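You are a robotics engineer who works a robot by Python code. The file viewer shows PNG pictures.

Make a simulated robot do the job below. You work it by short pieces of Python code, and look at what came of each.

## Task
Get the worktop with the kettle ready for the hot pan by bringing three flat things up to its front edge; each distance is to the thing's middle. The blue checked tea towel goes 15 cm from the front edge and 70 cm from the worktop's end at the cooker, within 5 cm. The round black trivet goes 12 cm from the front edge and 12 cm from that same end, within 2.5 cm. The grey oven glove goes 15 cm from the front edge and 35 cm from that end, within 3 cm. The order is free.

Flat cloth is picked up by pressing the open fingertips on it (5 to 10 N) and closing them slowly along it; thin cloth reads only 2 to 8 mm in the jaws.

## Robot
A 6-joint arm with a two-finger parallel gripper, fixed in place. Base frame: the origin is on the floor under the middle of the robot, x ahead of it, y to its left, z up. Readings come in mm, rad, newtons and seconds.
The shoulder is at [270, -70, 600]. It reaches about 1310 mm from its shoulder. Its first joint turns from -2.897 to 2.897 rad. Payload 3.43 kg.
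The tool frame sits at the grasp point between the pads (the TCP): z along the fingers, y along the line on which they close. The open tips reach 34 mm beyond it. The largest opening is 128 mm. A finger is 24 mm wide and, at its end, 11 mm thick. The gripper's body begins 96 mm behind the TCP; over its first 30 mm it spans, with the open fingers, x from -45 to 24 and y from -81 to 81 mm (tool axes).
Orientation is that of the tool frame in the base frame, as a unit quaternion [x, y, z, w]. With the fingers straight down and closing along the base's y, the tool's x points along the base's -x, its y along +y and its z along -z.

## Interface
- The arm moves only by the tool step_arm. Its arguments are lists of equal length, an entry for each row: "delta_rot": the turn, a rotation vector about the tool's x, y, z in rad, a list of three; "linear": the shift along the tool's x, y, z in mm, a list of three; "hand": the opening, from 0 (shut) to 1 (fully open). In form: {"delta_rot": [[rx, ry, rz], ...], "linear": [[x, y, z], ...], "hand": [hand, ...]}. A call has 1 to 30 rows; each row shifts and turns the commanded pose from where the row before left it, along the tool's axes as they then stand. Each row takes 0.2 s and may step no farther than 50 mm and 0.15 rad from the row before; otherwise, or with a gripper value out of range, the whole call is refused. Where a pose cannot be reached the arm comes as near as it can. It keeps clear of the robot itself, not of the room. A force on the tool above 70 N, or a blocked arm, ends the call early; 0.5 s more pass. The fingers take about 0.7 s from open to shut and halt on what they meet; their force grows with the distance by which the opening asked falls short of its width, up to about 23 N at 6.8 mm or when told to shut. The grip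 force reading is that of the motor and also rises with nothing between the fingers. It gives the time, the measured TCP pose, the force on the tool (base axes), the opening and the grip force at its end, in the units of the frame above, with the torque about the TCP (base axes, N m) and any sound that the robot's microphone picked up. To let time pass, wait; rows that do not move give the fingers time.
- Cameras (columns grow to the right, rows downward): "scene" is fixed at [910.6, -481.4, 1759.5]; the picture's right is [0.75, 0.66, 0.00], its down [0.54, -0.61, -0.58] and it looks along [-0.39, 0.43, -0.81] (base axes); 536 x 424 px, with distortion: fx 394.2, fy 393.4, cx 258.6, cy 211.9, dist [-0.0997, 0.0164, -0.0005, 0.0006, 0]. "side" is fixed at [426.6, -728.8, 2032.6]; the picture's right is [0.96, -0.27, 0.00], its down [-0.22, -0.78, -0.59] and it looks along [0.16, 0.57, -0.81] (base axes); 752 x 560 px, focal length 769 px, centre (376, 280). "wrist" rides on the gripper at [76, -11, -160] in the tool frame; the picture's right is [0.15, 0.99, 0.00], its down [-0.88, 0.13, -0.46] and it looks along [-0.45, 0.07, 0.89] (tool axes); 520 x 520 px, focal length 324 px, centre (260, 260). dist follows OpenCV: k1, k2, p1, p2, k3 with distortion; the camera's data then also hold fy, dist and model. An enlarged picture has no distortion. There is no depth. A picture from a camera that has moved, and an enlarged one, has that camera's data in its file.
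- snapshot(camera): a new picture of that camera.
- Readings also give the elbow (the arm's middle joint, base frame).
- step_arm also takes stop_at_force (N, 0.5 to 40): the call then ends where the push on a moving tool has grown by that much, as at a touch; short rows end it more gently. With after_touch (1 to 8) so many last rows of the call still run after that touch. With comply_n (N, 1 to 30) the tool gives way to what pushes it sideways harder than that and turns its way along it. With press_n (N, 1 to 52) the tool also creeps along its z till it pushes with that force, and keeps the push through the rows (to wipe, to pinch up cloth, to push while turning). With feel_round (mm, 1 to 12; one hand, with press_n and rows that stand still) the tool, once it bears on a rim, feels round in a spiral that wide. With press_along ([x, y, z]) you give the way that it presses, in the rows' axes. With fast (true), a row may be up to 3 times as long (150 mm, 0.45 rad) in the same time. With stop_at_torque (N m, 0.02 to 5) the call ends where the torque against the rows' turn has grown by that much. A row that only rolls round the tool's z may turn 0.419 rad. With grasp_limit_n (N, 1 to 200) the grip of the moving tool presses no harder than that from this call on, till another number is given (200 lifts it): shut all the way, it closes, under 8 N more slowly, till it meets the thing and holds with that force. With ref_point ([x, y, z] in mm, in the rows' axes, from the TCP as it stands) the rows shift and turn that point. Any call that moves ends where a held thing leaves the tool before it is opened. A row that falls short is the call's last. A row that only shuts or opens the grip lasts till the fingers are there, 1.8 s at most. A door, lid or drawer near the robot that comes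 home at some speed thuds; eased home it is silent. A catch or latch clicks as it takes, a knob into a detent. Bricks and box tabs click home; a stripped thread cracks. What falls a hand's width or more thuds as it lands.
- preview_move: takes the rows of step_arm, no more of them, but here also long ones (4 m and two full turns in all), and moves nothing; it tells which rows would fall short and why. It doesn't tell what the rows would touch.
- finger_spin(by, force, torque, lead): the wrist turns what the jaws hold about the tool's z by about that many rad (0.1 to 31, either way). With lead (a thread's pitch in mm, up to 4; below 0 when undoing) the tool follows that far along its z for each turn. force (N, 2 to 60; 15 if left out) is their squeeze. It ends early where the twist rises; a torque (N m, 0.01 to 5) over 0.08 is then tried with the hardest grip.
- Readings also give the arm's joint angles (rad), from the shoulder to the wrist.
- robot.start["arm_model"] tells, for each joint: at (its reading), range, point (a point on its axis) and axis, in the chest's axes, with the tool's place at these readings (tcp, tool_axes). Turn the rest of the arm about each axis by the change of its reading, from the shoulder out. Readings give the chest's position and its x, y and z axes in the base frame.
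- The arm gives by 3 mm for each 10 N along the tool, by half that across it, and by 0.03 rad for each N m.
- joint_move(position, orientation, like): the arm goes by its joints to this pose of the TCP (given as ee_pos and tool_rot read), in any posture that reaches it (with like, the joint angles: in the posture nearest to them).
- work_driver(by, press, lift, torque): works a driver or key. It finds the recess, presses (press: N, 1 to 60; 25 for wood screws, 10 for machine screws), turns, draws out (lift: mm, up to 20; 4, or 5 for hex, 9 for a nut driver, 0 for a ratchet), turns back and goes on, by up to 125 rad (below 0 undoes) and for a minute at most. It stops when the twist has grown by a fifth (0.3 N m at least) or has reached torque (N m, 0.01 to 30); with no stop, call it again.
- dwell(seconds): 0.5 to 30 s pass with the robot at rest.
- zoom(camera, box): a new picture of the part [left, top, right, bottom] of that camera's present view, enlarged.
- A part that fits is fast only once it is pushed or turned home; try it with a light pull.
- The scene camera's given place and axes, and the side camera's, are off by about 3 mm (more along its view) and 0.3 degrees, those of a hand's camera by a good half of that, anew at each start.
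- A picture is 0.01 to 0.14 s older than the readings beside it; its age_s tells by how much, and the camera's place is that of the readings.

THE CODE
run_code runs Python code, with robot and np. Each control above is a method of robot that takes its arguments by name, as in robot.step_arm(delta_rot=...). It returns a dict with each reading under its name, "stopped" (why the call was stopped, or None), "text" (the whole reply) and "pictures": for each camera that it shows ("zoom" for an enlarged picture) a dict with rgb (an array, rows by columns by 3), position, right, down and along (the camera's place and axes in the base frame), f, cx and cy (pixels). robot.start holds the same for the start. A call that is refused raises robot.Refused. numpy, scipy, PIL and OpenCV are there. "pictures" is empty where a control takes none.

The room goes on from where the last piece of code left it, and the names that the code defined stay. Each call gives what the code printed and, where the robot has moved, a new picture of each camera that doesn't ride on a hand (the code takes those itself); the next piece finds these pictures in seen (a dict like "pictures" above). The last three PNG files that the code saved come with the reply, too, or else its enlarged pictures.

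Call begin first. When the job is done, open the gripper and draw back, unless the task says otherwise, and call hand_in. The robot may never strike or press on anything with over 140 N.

Request:
begin()

```text
The code runs in /workdir/runs/start0.
t: 0.0
ee_pos: [445.2, 371.2, 1153.0]
tool_rot: [0.0, 1.0, 0.0, 0.0]
contact_force: [0.1, -0.5, -0.3]
wrist_torque: [0.01, 0.03, 0.0]
finger_gap: 128.2
gripper_force: 0.0
joint angles: [-1.197, -0.005, 0.0, 1.171, 0.0, 1.974, 1.199]
elbow: [284.9, -29.3, 1173.2]
chest position: [270.0, 0.3, 599.5]
chest axes: [[1.0, -0.0002, -0.0012], [0.0002, 1.0, -0.0002], [0.0012, 0.0002, 1.0]]
at 0 s; pictures: scene, side
```

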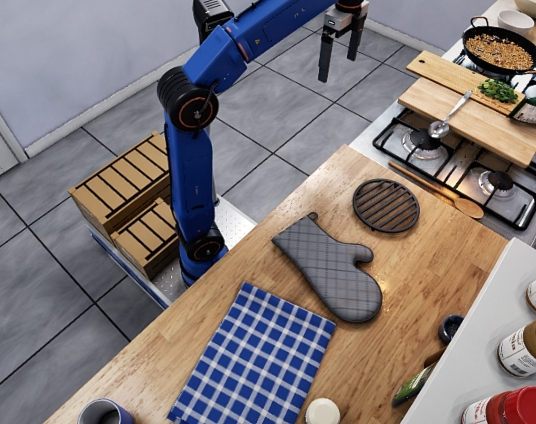

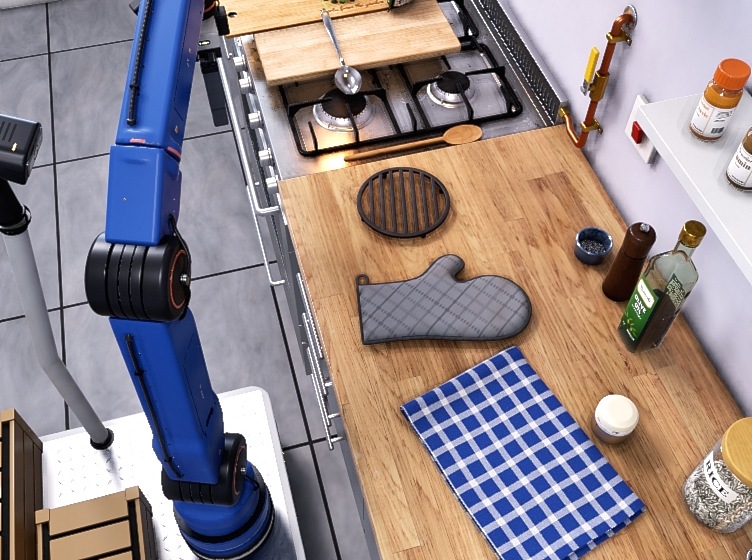

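```python
from PIL import Image
import cv2, json
for k,v in robot.start.items():
    if k not in ('pictures','text'): print(k, v)
for k,v in robot.start['pictures'].items():
    print(k, {a:b for a,b in v.items() if a!='rgb'})
w=robot.snapshot(camera='wrist')
print(w['text'])
print({a:b for a,b in w['pictures']['wrist'].items() if a!='rgb'})
Image.fromarray(w['pictures']['wrist']['rgb']).save('w.png')
Image.fromarray(robot.start['pictures']['side']['rgb']).resize((1504,1120),Image.LANCZOS).save('side.png')
Image.fromarray(robot.start['pictures']['scene']['rgb']).resize((1340,1060),Image.LANCZOS).save('scene.png')
```

```text
stopped None
t 0.0
ee_pos [445.2, 371.2, 1153.0]
tool_rot [0.0, 1.0, 0.0, 0.0]
contact_force [0.1, -0.5, -0.3]
wrist_torque [0.01, 0.03, 0.0]
finger_gap 128.2
gripper_force 0.0
joint angles [-1.197, -0.005, 0.0, 1.171, 0.0, 1.974, 1.199]
elbow [284.9, -29.3, 1173.2]
chest position [270.0, 0.3, 599.5]
chest axes [[1.0, -0.0002, -0.0012], [0.0002, 1.0, -0.0002], [0.0012, 0.0002, 1.0]]
arm_model {'at': [-1.19782, -0.00454, 0.0, 1.17059, -0.00087, 1.97432, 1.19817], 'range': [[-2.86234, 2.86234], [-1.46608, 2.05949], [0.0, 0.0], [0.03491, 2.56563], [-2.86234, 2.86234], [-2.00713, 2.00713], [-3.00197, 3.00197]], 'point': [[-0.5, -70.1, -163.5], [-0.7, -70.1, 1.5], [-1.2, -70.9, 173.2], [13.9, -30.9, 574.2], [59.6, 86.2, 676.9], [170.5, 370.0, 807.7], [170.7, 370.1, 737.7]], 'axis': [[0.0012, 0.0002, -1.0], [-0.9313, 0.3643, -0.0011], [0.0, 0.0, 0.0], [-0.9313, 0.3643, -0.0011], [0.3344, 0.8559, 0.3944], [-0.9312, 0.3646, -0.0018], [0.0024, 0.0011, -1.0]], 'slides': [False, False, False, False, False, False, False], 'tcp': [171.1, 370.2, 556.7], 'tool_axes': [[-1.0, 0.0006, -0.0024], [0.0006, 1.0, 0.0011], [0.0024, 0.0011, -1.0]]}
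scene {'position': array([ 910.6, -481.4, 1759.5]), 'right': array([0.7487, 0.6629, 0.    ]), 'down': array([ 0.5396, -0.6094, -0.5809]), 'along': array([-0.3851,  0.4349, -0.814 ]), 'f': 394.2, 'cx': 258.6, 'cy': 211.9, 'fy': 393.4, 'dist': array([-0.0997,  0.0164, -0.0005,  0.0006,  0.    ]), 'model': 'radial', 'age_s': 0.106}
wrist {'position': array([ 368.1,  360.8, 1311.3]), 'right': array([-0.1454,  0.9893,  0.0011]), 'down': array([0.881 , 0.1289, 0.4553]), 'along': array([ 0.4503,  0.0672, -0.8903]), 'f': 324.5, 'cx': 260.0, 'cy': 260.0, 'age_s': 0.042}
side {'position': array([ 426.6, -728.8, 2032.6]), 'right': array([ 0.9623, -0.272 ,  0.    ]), 'down': array([-0.2201, -0.7786, -0.5877]), 'along': array([ 0.1599,  0.5655, -0.8091]), 'f': 769.3, 'cx': 376.0, 'cy': 280.0, 'age_s': 0.081}
taken
{'position': array([ 368.1,  360.8, 1311.3]), 'right': array([-0.1454,  0.9893,  0.0011]), 'down': array([0.881 , 0.1289, 0.4553]), 'along': array([ 0.4503,  0.0672, -0.8903]), 'f': 324.5, 'cx': 260.0, 'cy': 260.0, 'age_s': 0.042}
at 0 s; pictures: w.png, side.png, scene.png
```

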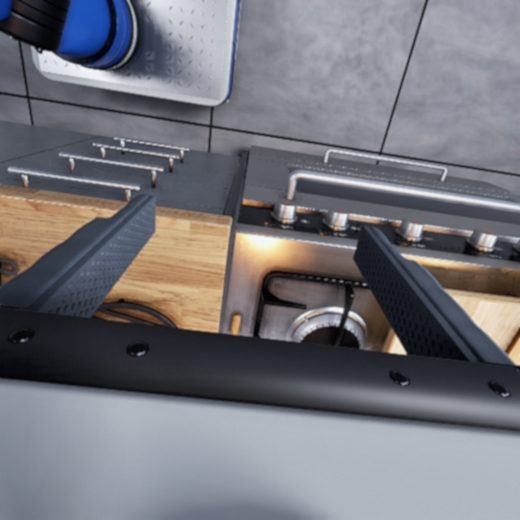

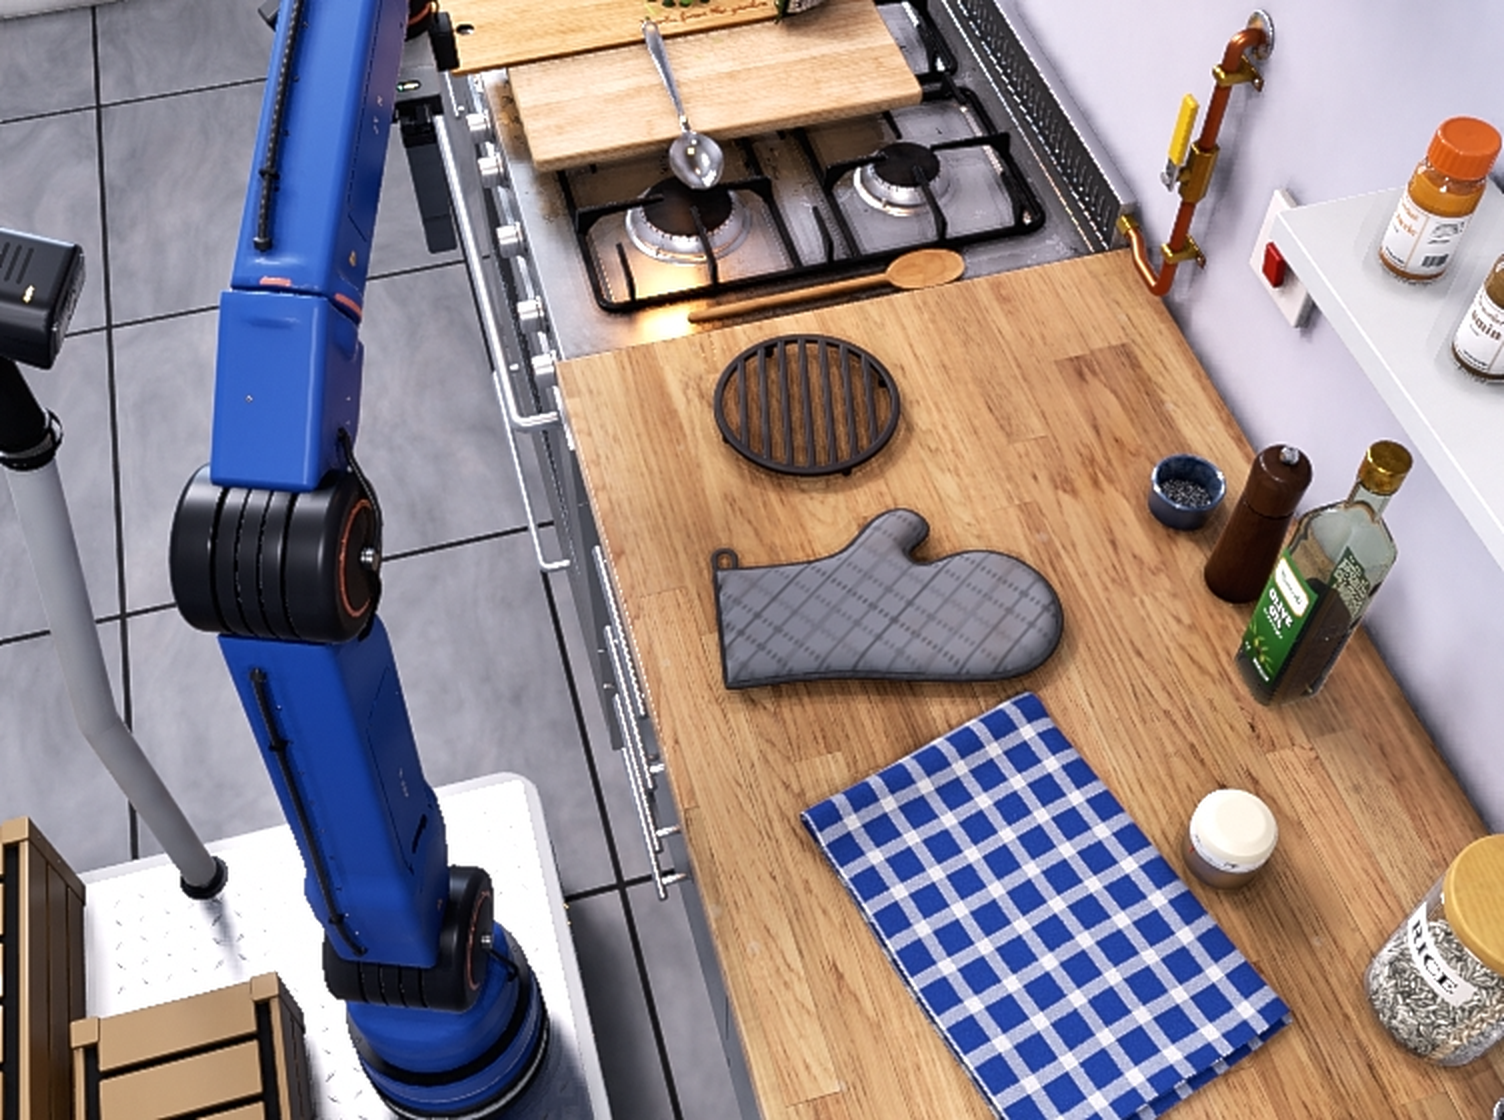

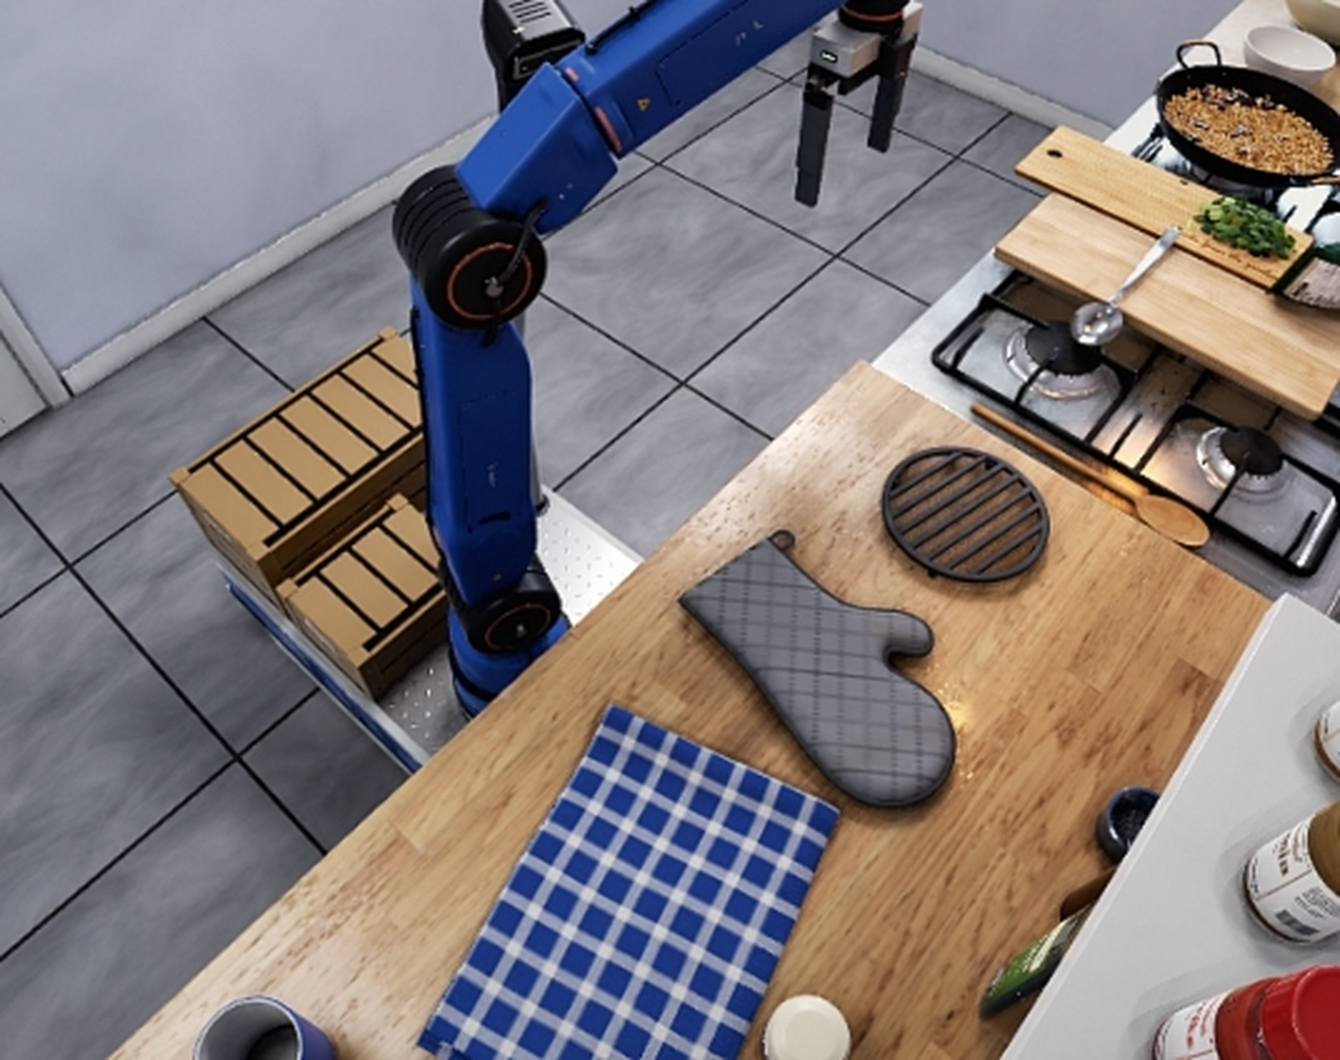

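```python
def ray(p,u,v):
    fy=p.get('fy',p['f'])
    if 'dist' in p and p['dist'] is not None and np.any(np.array(p['dist'])!=0):
        K=np.array([[p['f'],0,p['cx']],[0,fy,p['cy']],[0,0,1.]])
        x,y=cv2.undistortPoints(np.array([[[u,v]]],float),K,np.array(p['dist'],float))[0,0]
    else:
        x=(u-p['cx'])/p['f']; y=(v-p['cy'])/fy
    d=x*np.array(p['right'])+y*np.array(p['down'])+np.array(p['along'])
    return np.array(p['position'],float), d/np.linalg.norm(d)
def onz(p,u,v,z):
    o,d=ray(p,u,v); return o+d*(z-o[2])/d[2]
def tri(rs):
    A=np.zeros((3,3));b=np.zeros(3)
    for o,d in rs:
        M=np.eye(3)-np.outer(d,d);A+=M;b+=M@o
    X=np.linalg.solve(A,b)
    return X,[float(np.linalg.norm((np.eye(3)-np.outer(d,d))@(X-o))) for o,d in rs]
def proj(p,X):
    X=np.atleast_2d(np.array(X,float))-p['position']
    z=X@p['along'];x=X@p['right']/z;y=X@p['down']/z
    if 'dist' in p and p['dist'] is not None:
        k1,k2,p1,p2,k3=p['dist'];r2=x*x+y*y;g=1+k1*r2+k2*r2**2+k3*r2**3
        x,y=x*g+2*p1*x*y+p2*(r2+2*x*x), y*g+p1*(r2+2*y*y)+2*p2*x*y
    return np.stack([p['cx']+p['f']*x,p['cy']+p.get('fy',p['f'])*y],1)
S0=robot.start['pictures']['side'];C0=robot.start['pictures']['scene']
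pairs={'corner':((557,363),(863,361)),'towelA':((803,812),(610,706)),'towelB':((1033,692),(840,811)),'gloveC':((727,688),(680,600)),'loop':((725,559),(783,540)),'trivet':((807,404),(966,513))}
for k,(a,b) in pairs.items():
    print(k,tri([ray(S0,a[0]/2-.25,a[1]/2-.25),ray(C0,b[0]/2.5-.3,b[1]/2.5-.3)]))
```

```text
corner (array([528.80700591, 356.04447204, 892.76548338]), [1.954789327878123, 1.9547893278781883])
towelA (array([ 618.76497441, -202.73651414,  917.11311229]), [2.794586385475287, 2.794586385475322])
towelB (array([ 840.13934539, -142.89221116,  910.17151053]), [0.9561290645495937, 0.9561290645494985])
gloveC (array([590.95653397, -69.85276964, 911.97479217]), [1.240374667890767, 1.2403746678907874])
loop (array([624.42708077,  58.62380639, 913.62232678]), [2.4588145073079626, 2.458814507308044])
trivet (array([751.17968742, 222.54504837, 907.79746168]), [1.4824979553552382, 1.4824979553550353])
at 0 s; pictures: none, as the robot has not moved
```

```python
def ortho(p,z,xr=(450,1200),yr=(-800,450),s=1.0,grid=True):
    # image: right = -y ... up = +x
    xs=np.arange(xr[1],xr[0],-1/s); ys=np.arange(yr[1],yr[0],-1/s)
    Y,X=np.meshgrid(ys,xs)
    P=np.stack([X.ravel(),Y.ravel(),np.full(X.size,z)],1)
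    uv=proj(p,P).astype(np.float32)
    front=((P-p['position'])@p['along'])>10
    uv[~front]=-100
    im=cv2.remap(p['rgb'],uv[:,0].reshape(X.shape),uv[:,1].reshape(X.shape),cv2.INTER_CUBIC)
    im=np.ascontiguousarray(im)
    if grid:
        for x in range(int(np.ceil(xr[0]/100))*100,xr[1],100):
            r=int(round((xr[1]-x)*s)); cv2.line(im,(0,r),(im.shape[1],r),(0,255,0),1); cv2.putText(im,str(x),(2,r-2),0,0.45,(255,255,0),1)
        for y in range(int(np.ceil(yr[0]/100))*100,yr[1],100):
            c=int(round((yr[1]-y)*s)); cv2.line(im,(c,0),(c,im.shape[0]),(0,255,0),1); cv2.putText(im,str(y),(c+2,12),0,0.45,(255,255,0),1)
    return im
Image.fromarray(ortho(S0,902)).save('o1.png')
Image.fromarray(ortho(C0,902)).save('o2.png')
z=robot.zoom(camera='side',box=[335,145,475,255])
print({a:b for a,b in z['pictures']['zoom'].items() if a!='rgb'}, z['pictures']['zoom']['rgb'].shape)
Image.fromarray(z['pictures']['zoom']['rgb']).save('z.png')
```

```text
{'position': array([ 426.6, -728.8, 2032.6]), 'right': array([ 0.9623, -0.272 ,  0.    ]), 'down': array([-0.2201, -0.7786, -0.5877]), 'along': array([ 0.1599,  0.5655, -0.8091]), 'f': 3916.4, 'cx': 228.4, 'cy': 687.3, 'age_s': 0.081} (560, 752, 3)
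at 0 s; pictures: o1.png, o2.png, z.png
```

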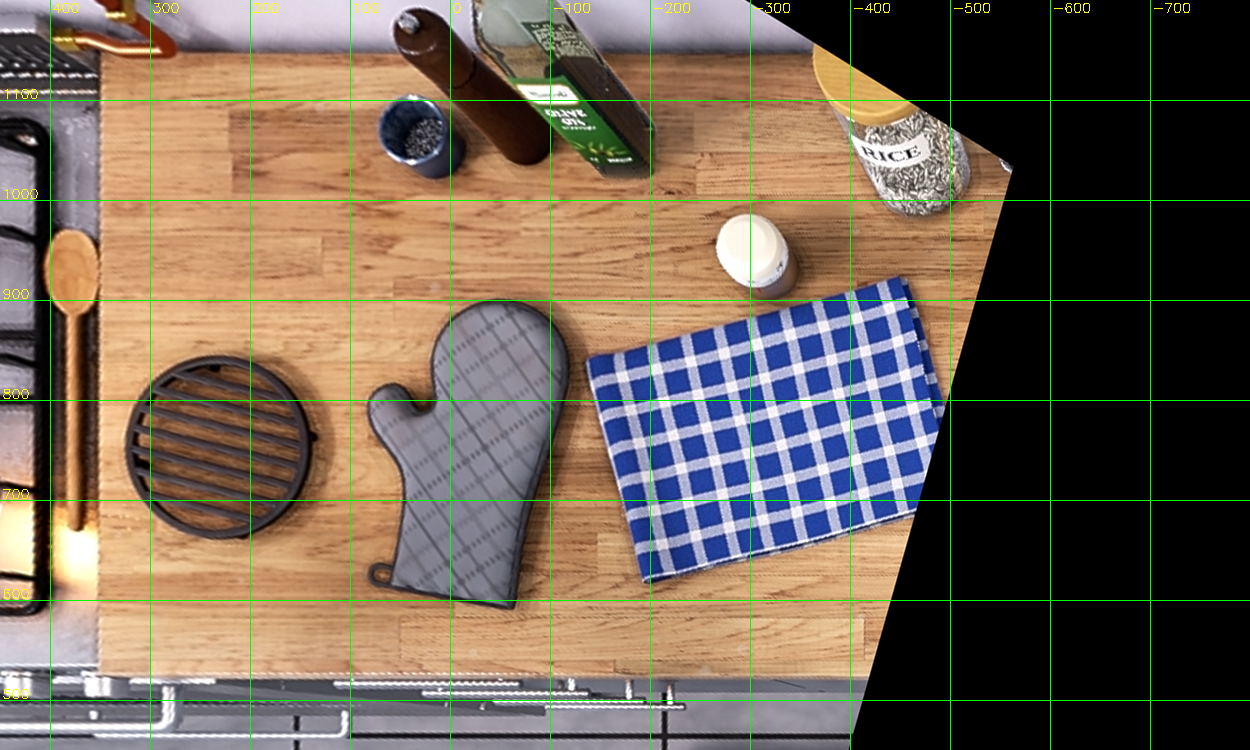

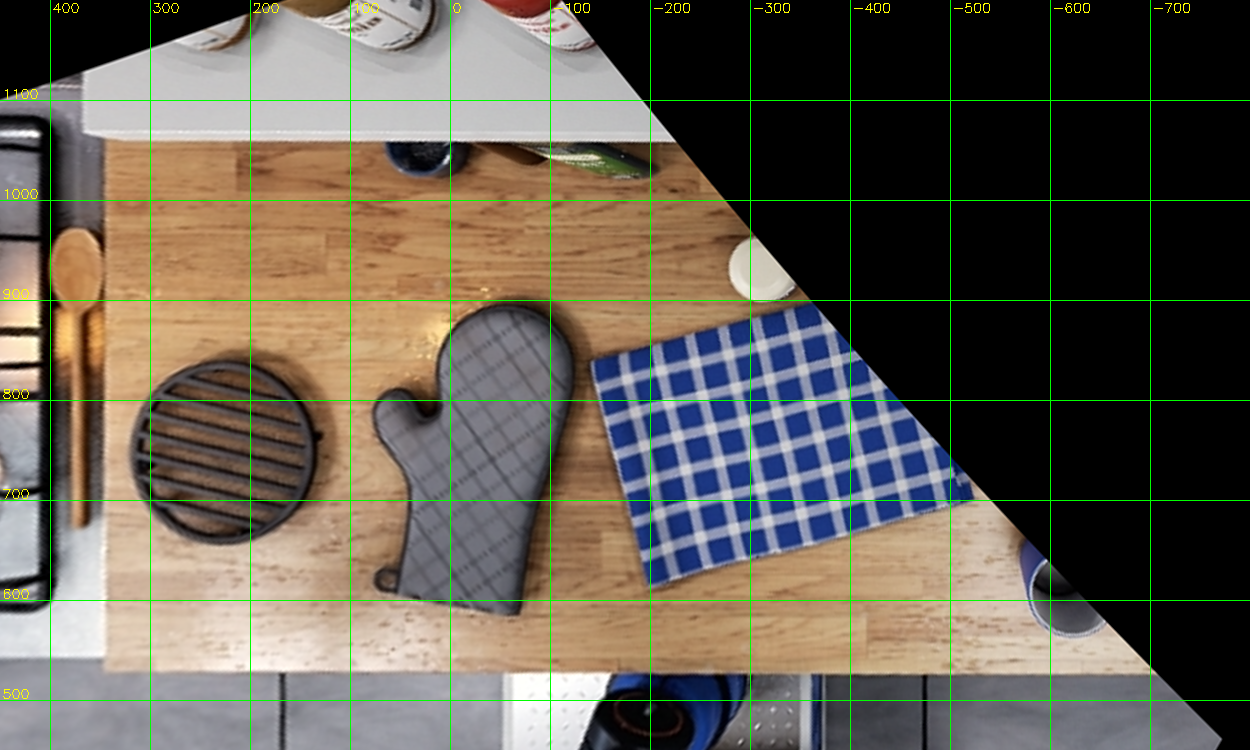

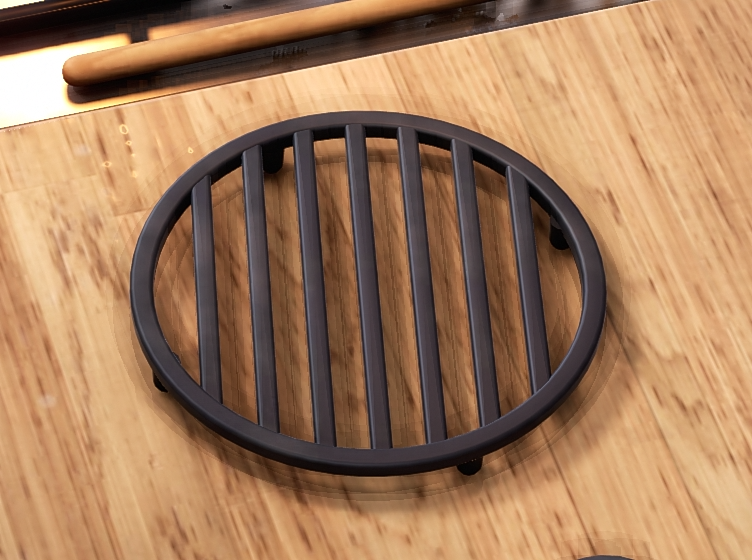

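```python
from scipy.spatial.transform import Rotation as Rot
print('shelf',tri([ray(S0,640,106),ray(C0,1284/2.5,594/2.5)]))
st={'r':robot.start,'hand':1.0}
def pose():
    r=st['r']; return np.array(r['ee_pos'],float),Rot.from_quat(r['tool_rot'])
def Rdown(yaw_deg=0,tilt_y=0,tilt_x=0):
    return Rot.from_euler('x',tilt_x,degrees=True)*Rot.from_euler('y',tilt_y,degrees=True)*Rot.from_euler('z',yaw_deg,degrees=True)*Rot.from_quat([0,1,0,0])
def rows_to(p,R=None,step=35,rstep=0.12,n=None):
    p0,R0=pose()
    if R is None: R=R0
    p=np.array(p,float)
    rv=(R0.inv()*R).as_rotvec()
    if n is None: n=int(max(1,np.ceil(np.linalg.norm(p-p0)/step),np.ceil(np.linalg.norm(rv)/rstep)))
    lin=[];rot=[];Rc=R0
    for i in range(n):
        lin.append(Rc.inv().apply((p-p0)/n).tolist()); rot.append((rv/n).tolist()); Rc=Rc*Rot.from_rotvec(rv/n)
    return lin,rot
def rep(r):
    print('t',r['t'],'pos',r['ee_pos'],'q',r['tool_rot'],'F',r['contact_force'],'T',r['wrist_torque'],'gap',r['finger_gap'],'gf',r['gripper_force'],'stop',r['stopped'], {k:v for k,v in r.items() if 'sound' in k or 'mean' in k})
def step(lin,rot=None,hand=None,quiet=False,**kw):
    n=len(lin)
    if rot is None: rot=[[0,0,0]]*n
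    if hand is None: hand=st['hand']
    hs=list(hand) if hasattr(hand,'__len__') else [hand]*n
    r=robot.step_arm(delta_rot=[list(map(float,a)) for a in rot],linear=[list(map(float,a)) for a in lin],hand=[float(h) for h in hs],**kw)
    st['r']=r; st['hand']=hs[-1]
    if not quiet: rep(r)
    return r
def go(p,R=None,hand=None,stp=35,rstep=0.12,quiet=False,**kw):
    lin,rot=rows_to(p,R,stp,rstep)
    r=None
    for i in range(0,len(lin),30):
        r=step(lin[i:i+30],rot[i:i+30],hand,quiet=quiet,**kw)
        if r['stopped']: break
    return r
def wrist(name=None,scale=2):
    p=robot.snapshot(camera='wrist')['pictures']['wrist']
    if name: Image.fromarray(p['rgb']).resize((520*scale,520*scale),Image.LANCZOS).save(name)
    return p
lin,rot=rows_to([620,230,1230],Rdown())
print(robot.preview_move(delta_rot=rot,linear=lin,hand=[1]*len(lin))['text'])
r=go([620,230,1230],Rdown())
print(r['text']); print(r.keys())
W1=wrist('w1.png')
```

```text
shelf (array([ 990.59446855,  -52.41166753, 1325.40292803]), [1.1667263615877106, 1.1667263615877084])
would fall short: row 3, 4, 5, 6, 7 (row 3: joint 5 at its end (1 is at the shoulder); short by 36.0 mm and 0.017 rad; no clear posture reaches the last pose from here; it does with the tool turned by [0.262, 0.0, 0.0] rad about the base axes)
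t 1.6 pos [491.9, 330.0, 1175.5] q [0.001, 1.0, 0.005, 0.005] F [0.1, 0.0, -0.9] T [-0.01, 0.0, 0.02] gap 128.2 gf 0.1 stop None {}
t: 1.6
ee_pos: [491.9, 330.0, 1175.5]
tool_rot: [0.001, 1.0, 0.005, 0.005]
contact_force: [0.1, 0.0, -0.9]
wrist_torque: [-0.01, 0.0, 0.02]
finger_gap: 128.2
gripper_force: 0.1
joint angles: [-1.066, -0.019, 0.0, 1.136, -0.003, 2.011, 1.065]
elbow: [286.5, -39.6, 1171.2]
out of reach, approached as far as the arm can: row 3 (row 3: joint 5 at its end (1 is at the shoulder); short by 34.0 mm and 0.017 rad)
joints allow a turn about the tool's z of: [1.92, -4.014]
chest position: [270.1, 0.2, 599.4]
chest axes: [[1.0, -0.0001, -0.0013], [0.0001, 1.0, -0.0001], [0.0013, 0.0001, 1.0]]
dict_keys(['stopped', 'text', 't', 'ee_pos', 'tool_rot', 'contact_force', 'wrist_torque', 'finger_gap', 'gripper_force', 'joint angles', 'elbow', 'out of reach, approached as far as the arm can', "joints allow a turn about the tool's z of", 'chest position', 'chest axes', 'pictures'])
at 2 s; pictures: scene, side, w1.png
```

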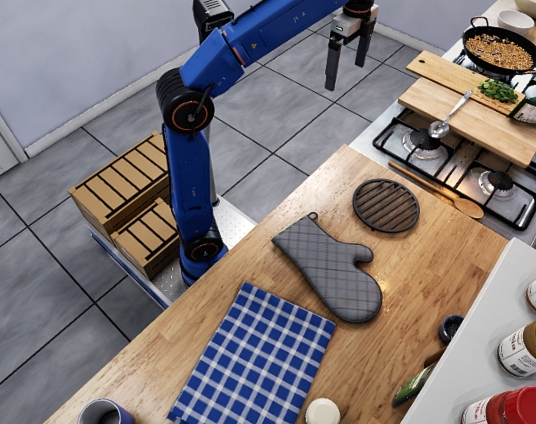

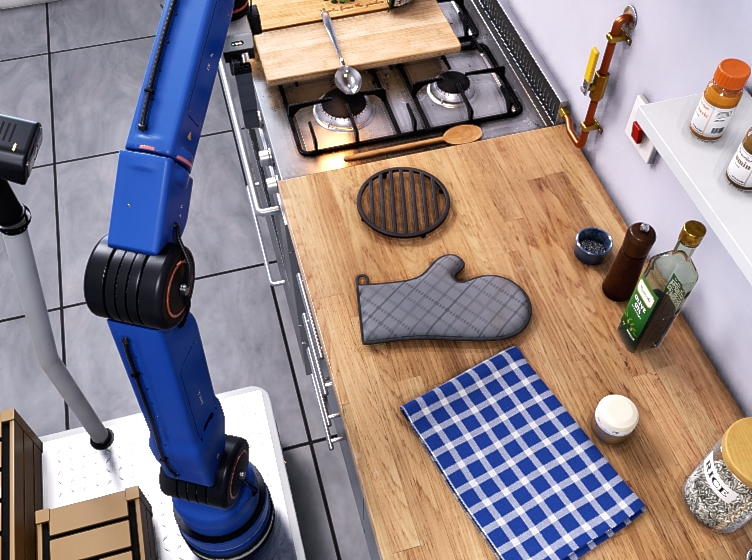

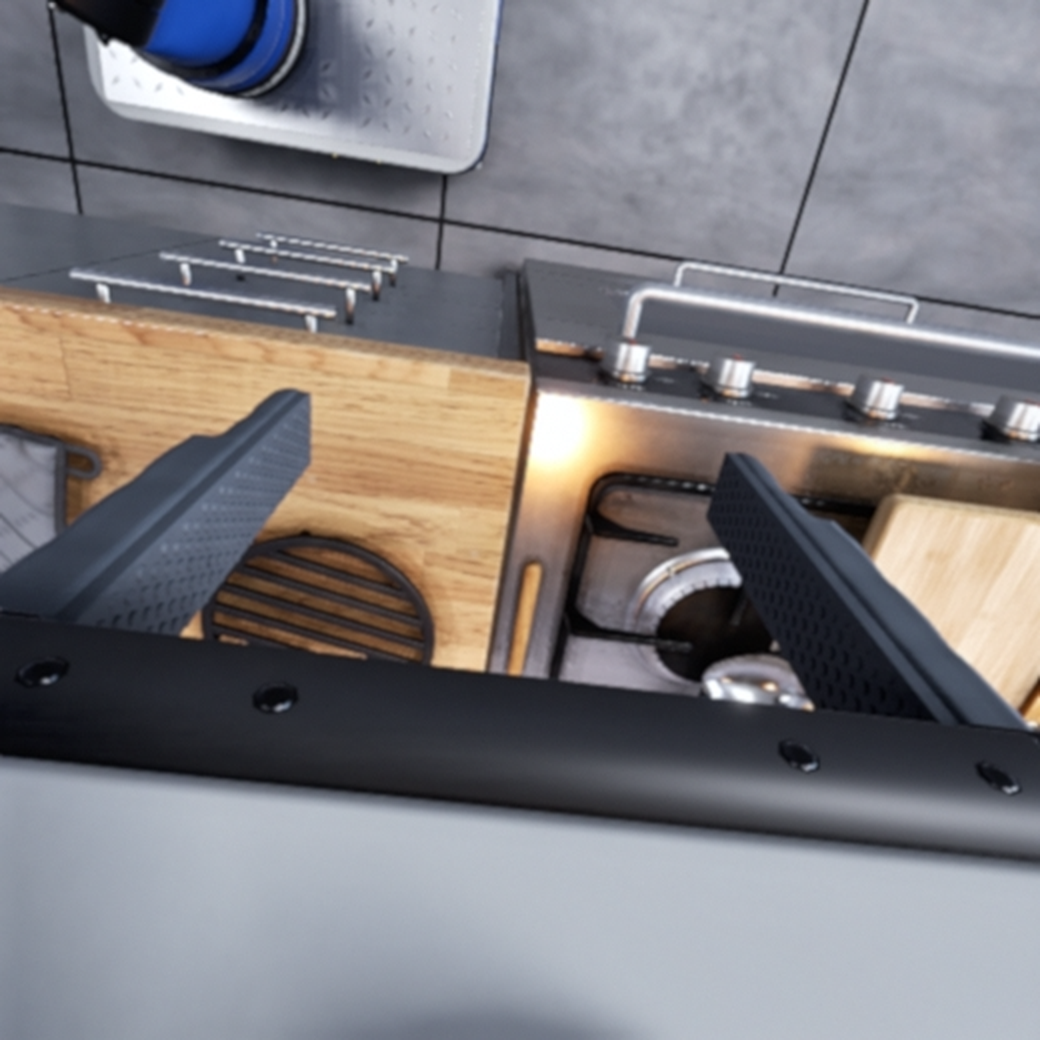

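```python
def prev(p,R=None):
    lin,rot=rows_to(p,R,step=60)
    t=robot.preview_move(delta_rot=rot,linear=lin,hand=[st['hand']]*len(lin))['text']; print(p,t); return t
def sgo(p,R=None,**kw):
    t=prev(p,R)
    if 'short' in t and 'would fall short' in t: raise Exception('unreachable')
    return go(p,R,**kw)
sgo([560,290,1130],Rdown())
sgo([700,240,1130],Rdown())
W2=wrist('w2.png')
Image.fromarray(ortho(W2,902,xr=(450,950),yr=(-200,450),s=1.6)).save('ow2.png')
```

```text
[560, 290, 1130] every row is in reach
t 2.6 pos [561.1, 290.6, 1128.4] q [0.0, 1.0, 0.0, -0.003] F [0.4, -0.2, -0.1] T [0.03, 0.05, -0.03] gap 128.2 gf 0.0 stop None {}
[700, 240, 1130] every row is in reach
t 4.2 pos [701.5, 238.6, 1129.9] q [-0.001, 1.0, 0.003, -0.001] F [0.0, -0.4, 0.1] T [0.02, 0.02, -0.03] gap 128.2 gf 0.1 stop None {}
at 4 s; pictures: scene, side, w2.png, ow2.png
```

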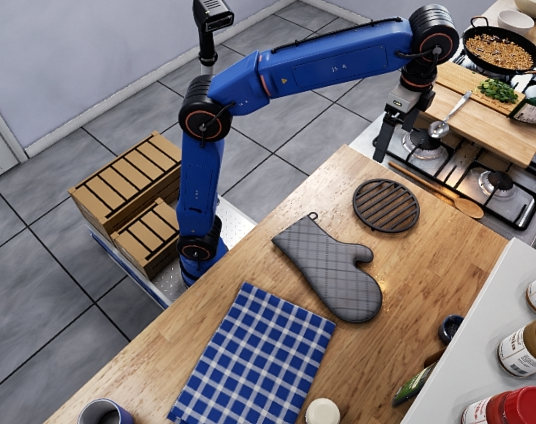

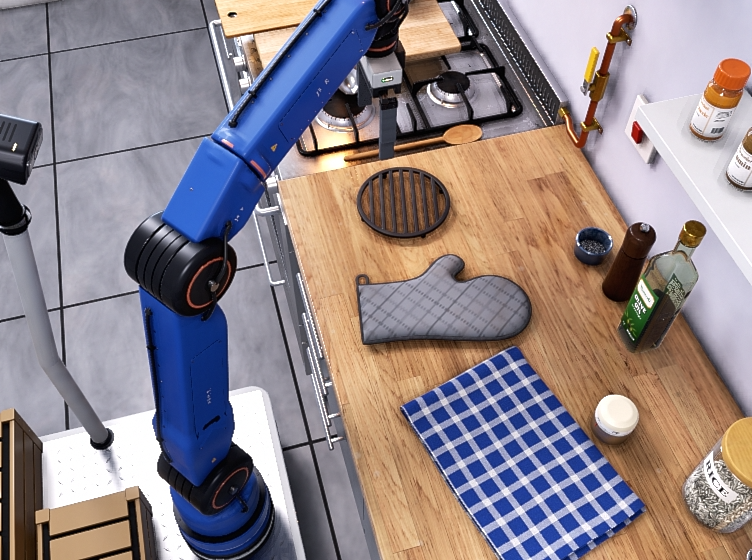

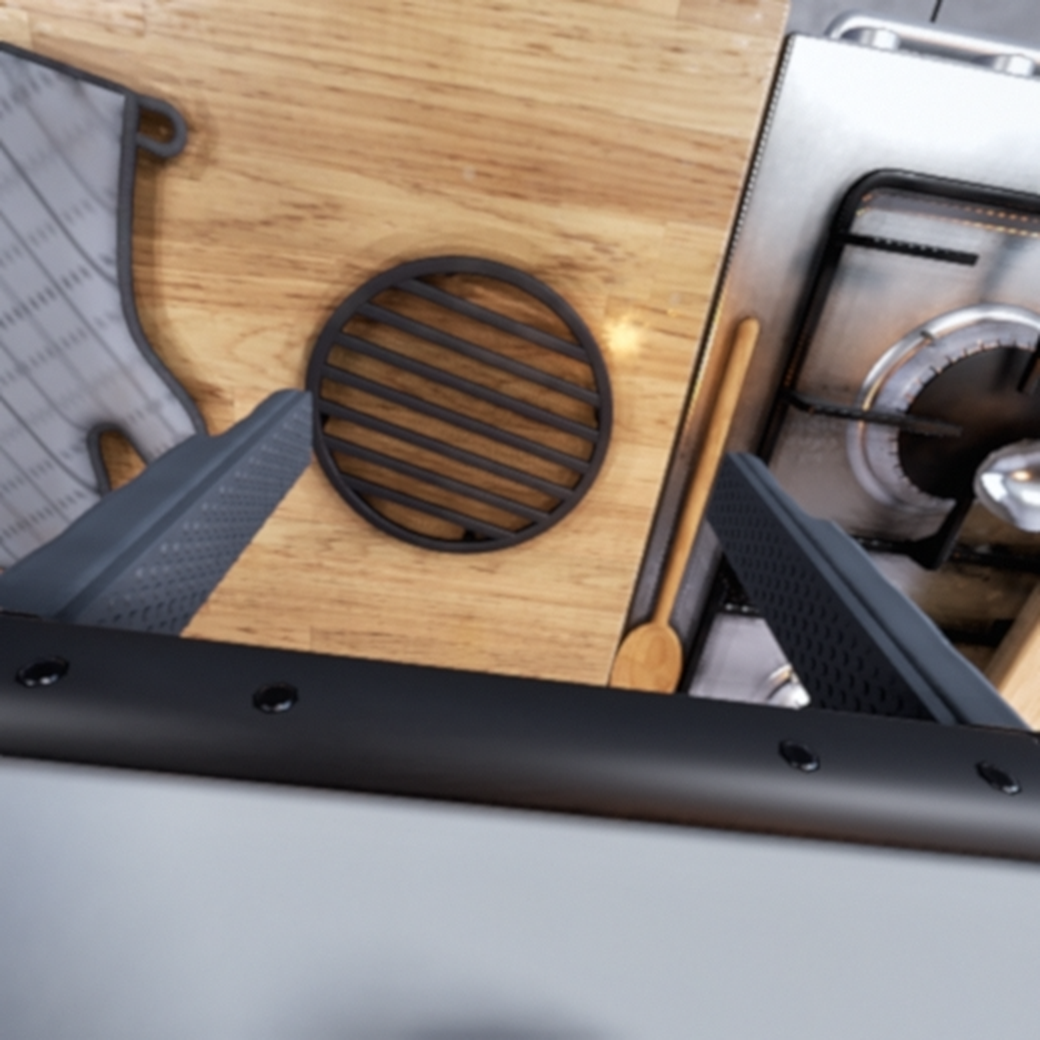

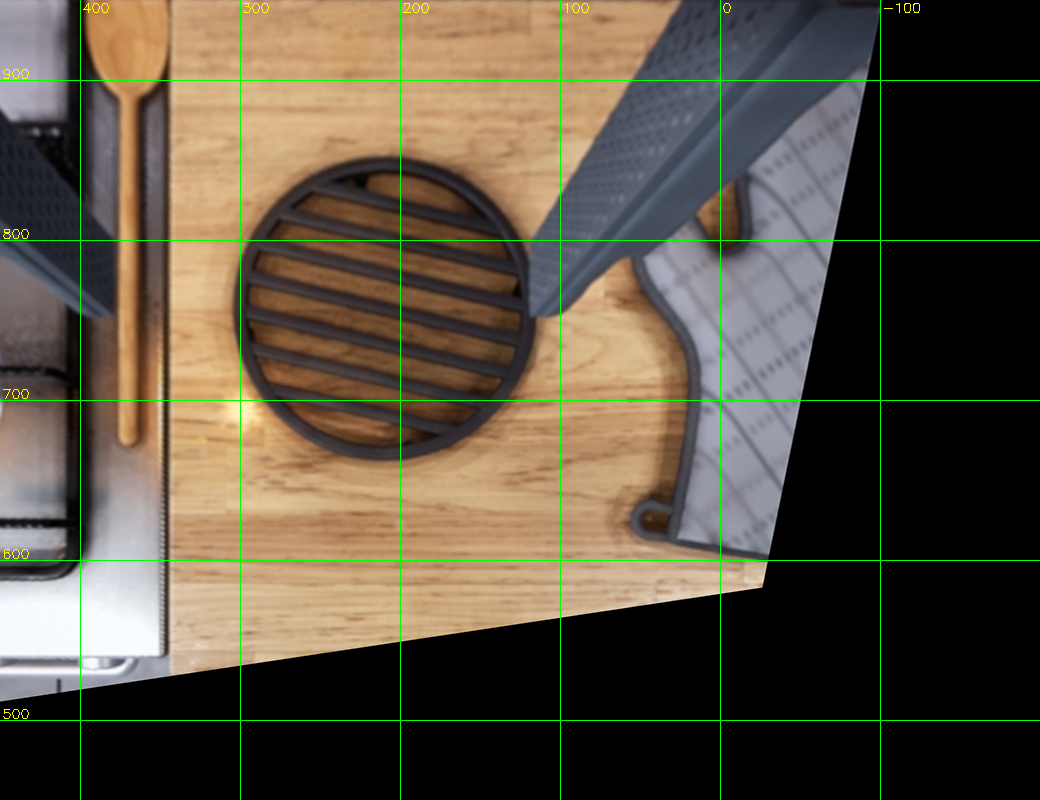

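```python
sgo([730,0,1130],Rdown())
W3=wrist('w3.png')
sgo([720,-330,1130],Rdown())
W4=wrist('w4.png')
Image.fromarray(ortho(W4,908,xr=(450,1000),yr=(-800,0),s=1.4)).save('ow4.png')
```

```text
[730, 0, 1130] every row is in reach
t 6.7 pos [728.5, 1.8, 1132.8] q [-0.001, 1.0, 0.0, 0.002] F [-0.4, -0.6, -0.3] T [-0.02, -0.04, -0.06] gap 128.2 gf 0.0 stop None {}
[720, -330, 1130] every row is in reach
t 9.2 pos [720.8, -332.5, 1130.6] q [-0.001, 1.0, 0.001, 0.001] F [0.2, -0.5, -0.1] T [-0.03, 0.02, 0.0] gap 128.2 gf 0.1 stop None {}
at 9 s; pictures: scene, side, w3.png, w4.png, ow4.png
```

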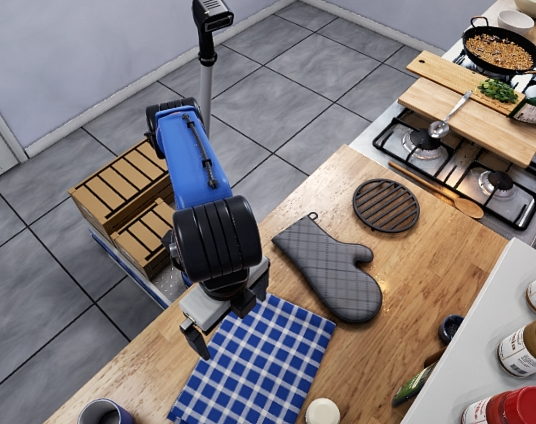

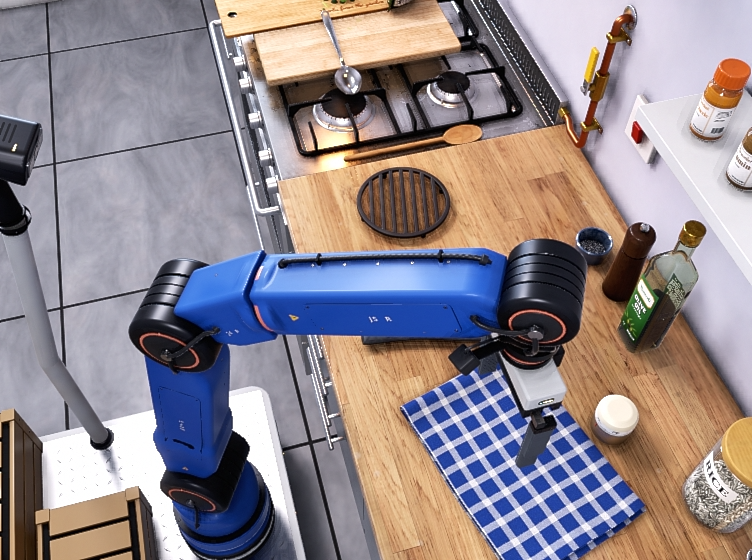

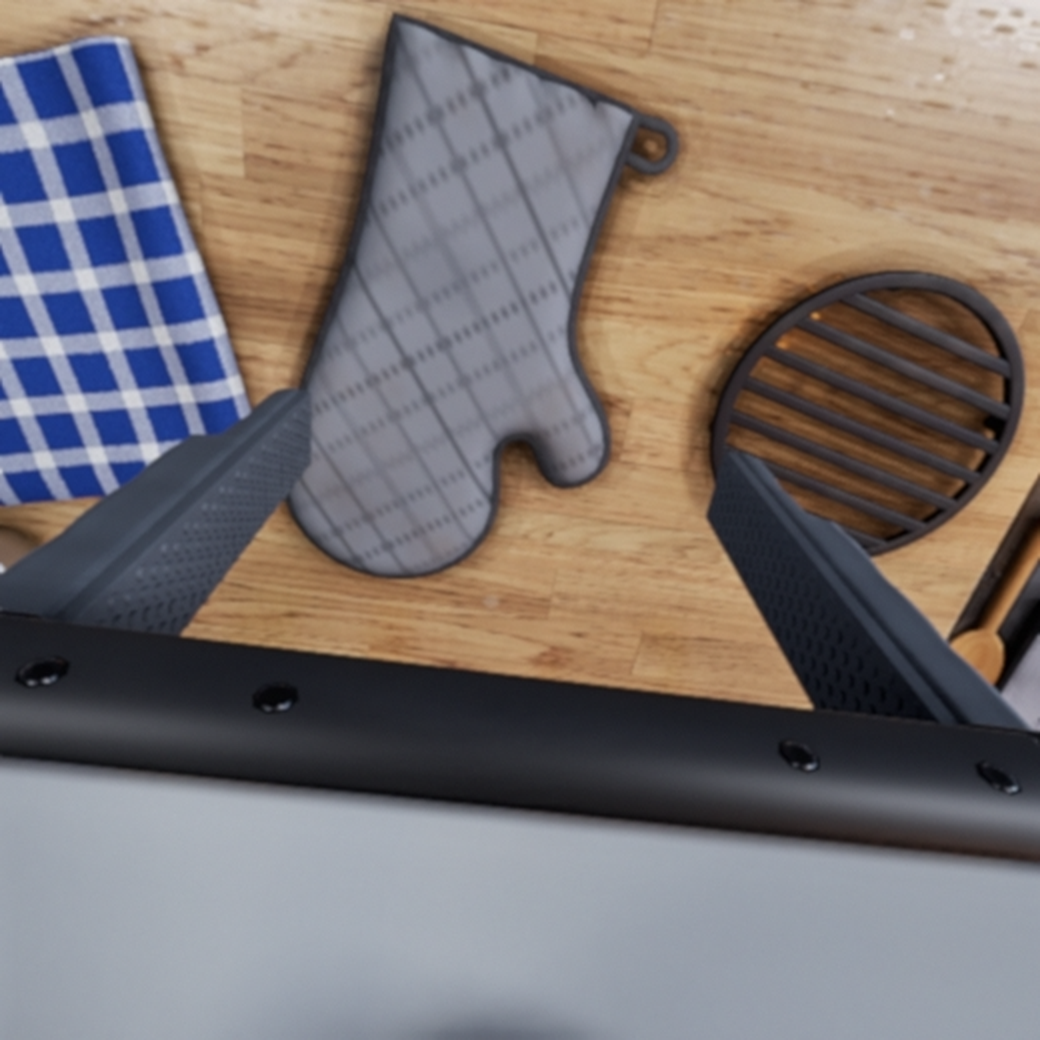

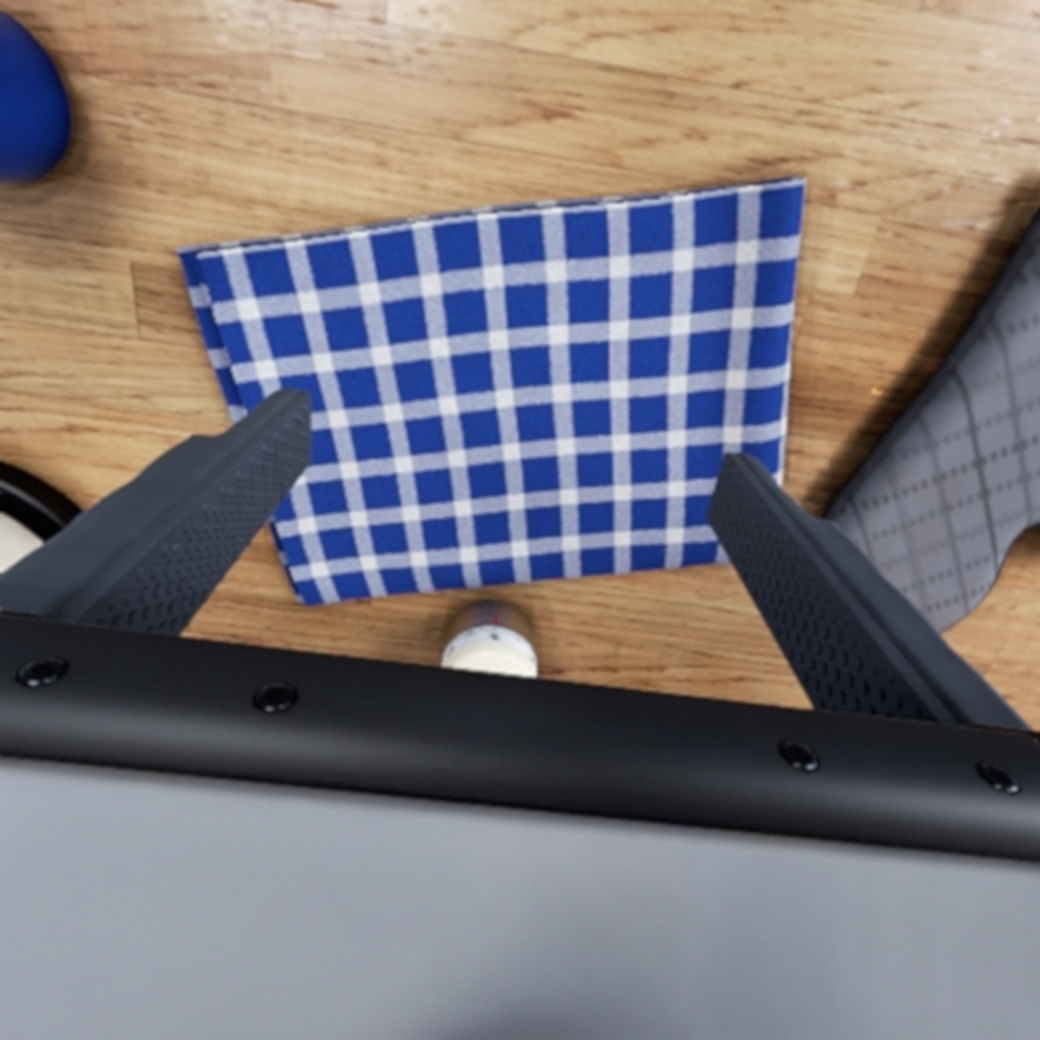

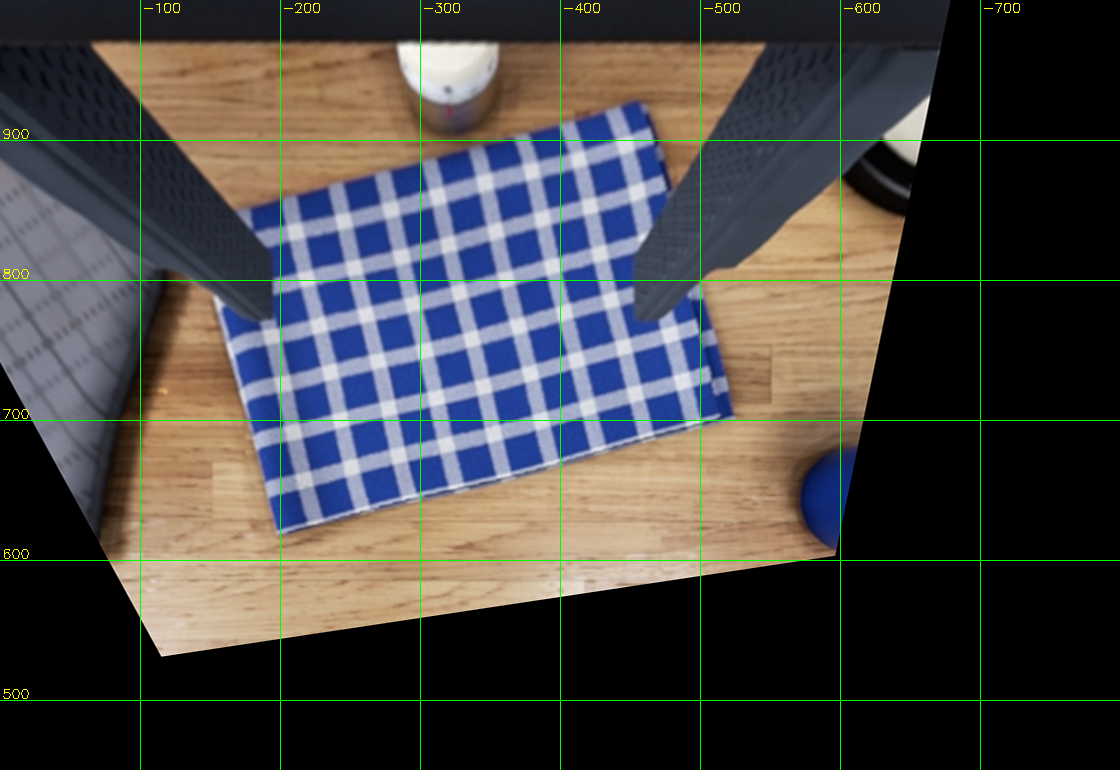

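```python
sgo([720,-370,1130],Rdown(-55,0,-12))
W5=wrist('w5.png')
sgo([720,-330,1130],Rdown())
sgo([630,-330,1090],Rdown())
W6=wrist('w6.png')
Image.fromarray(ortho(W6,908,xr=(450,1000),yr=(-800,0),s=1.4)).save('ow6.png')
```

```text
[720, -370, 1130] every row is in reach
t 11.5 pos [717.0, -369.1, 1131.2] q [0.463, 0.88, -0.095, 0.048] F [0.2, 1.6, 0.2] T [0.02, -0.02, -0.01] gap 128.2 gf 0.0 stop None {}
[720, -330, 1130] every row is in reach
t 13.7 pos [720.4, -330.4, 1130.3] q [-0.001, 1.0, 0.0, 0.0] F [0.5, 1.0, 0.3] T [-0.01, 0.01, 0.0] gap 128.2 gf 0.1 stop None {}
[630, -330, 1090] every row is in reach
t 14.9 pos [628.7, -332.2, 1090.4] q [0.0, 1.0, 0.001, 0.003] F [0.1, 0.0, 0.0] T [-0.01, 0.0, 0.02] gap 128.2 gf 0.0 stop None {}
at 15 s; pictures: scene, side, w5.png, w6.png, ow6.png
```

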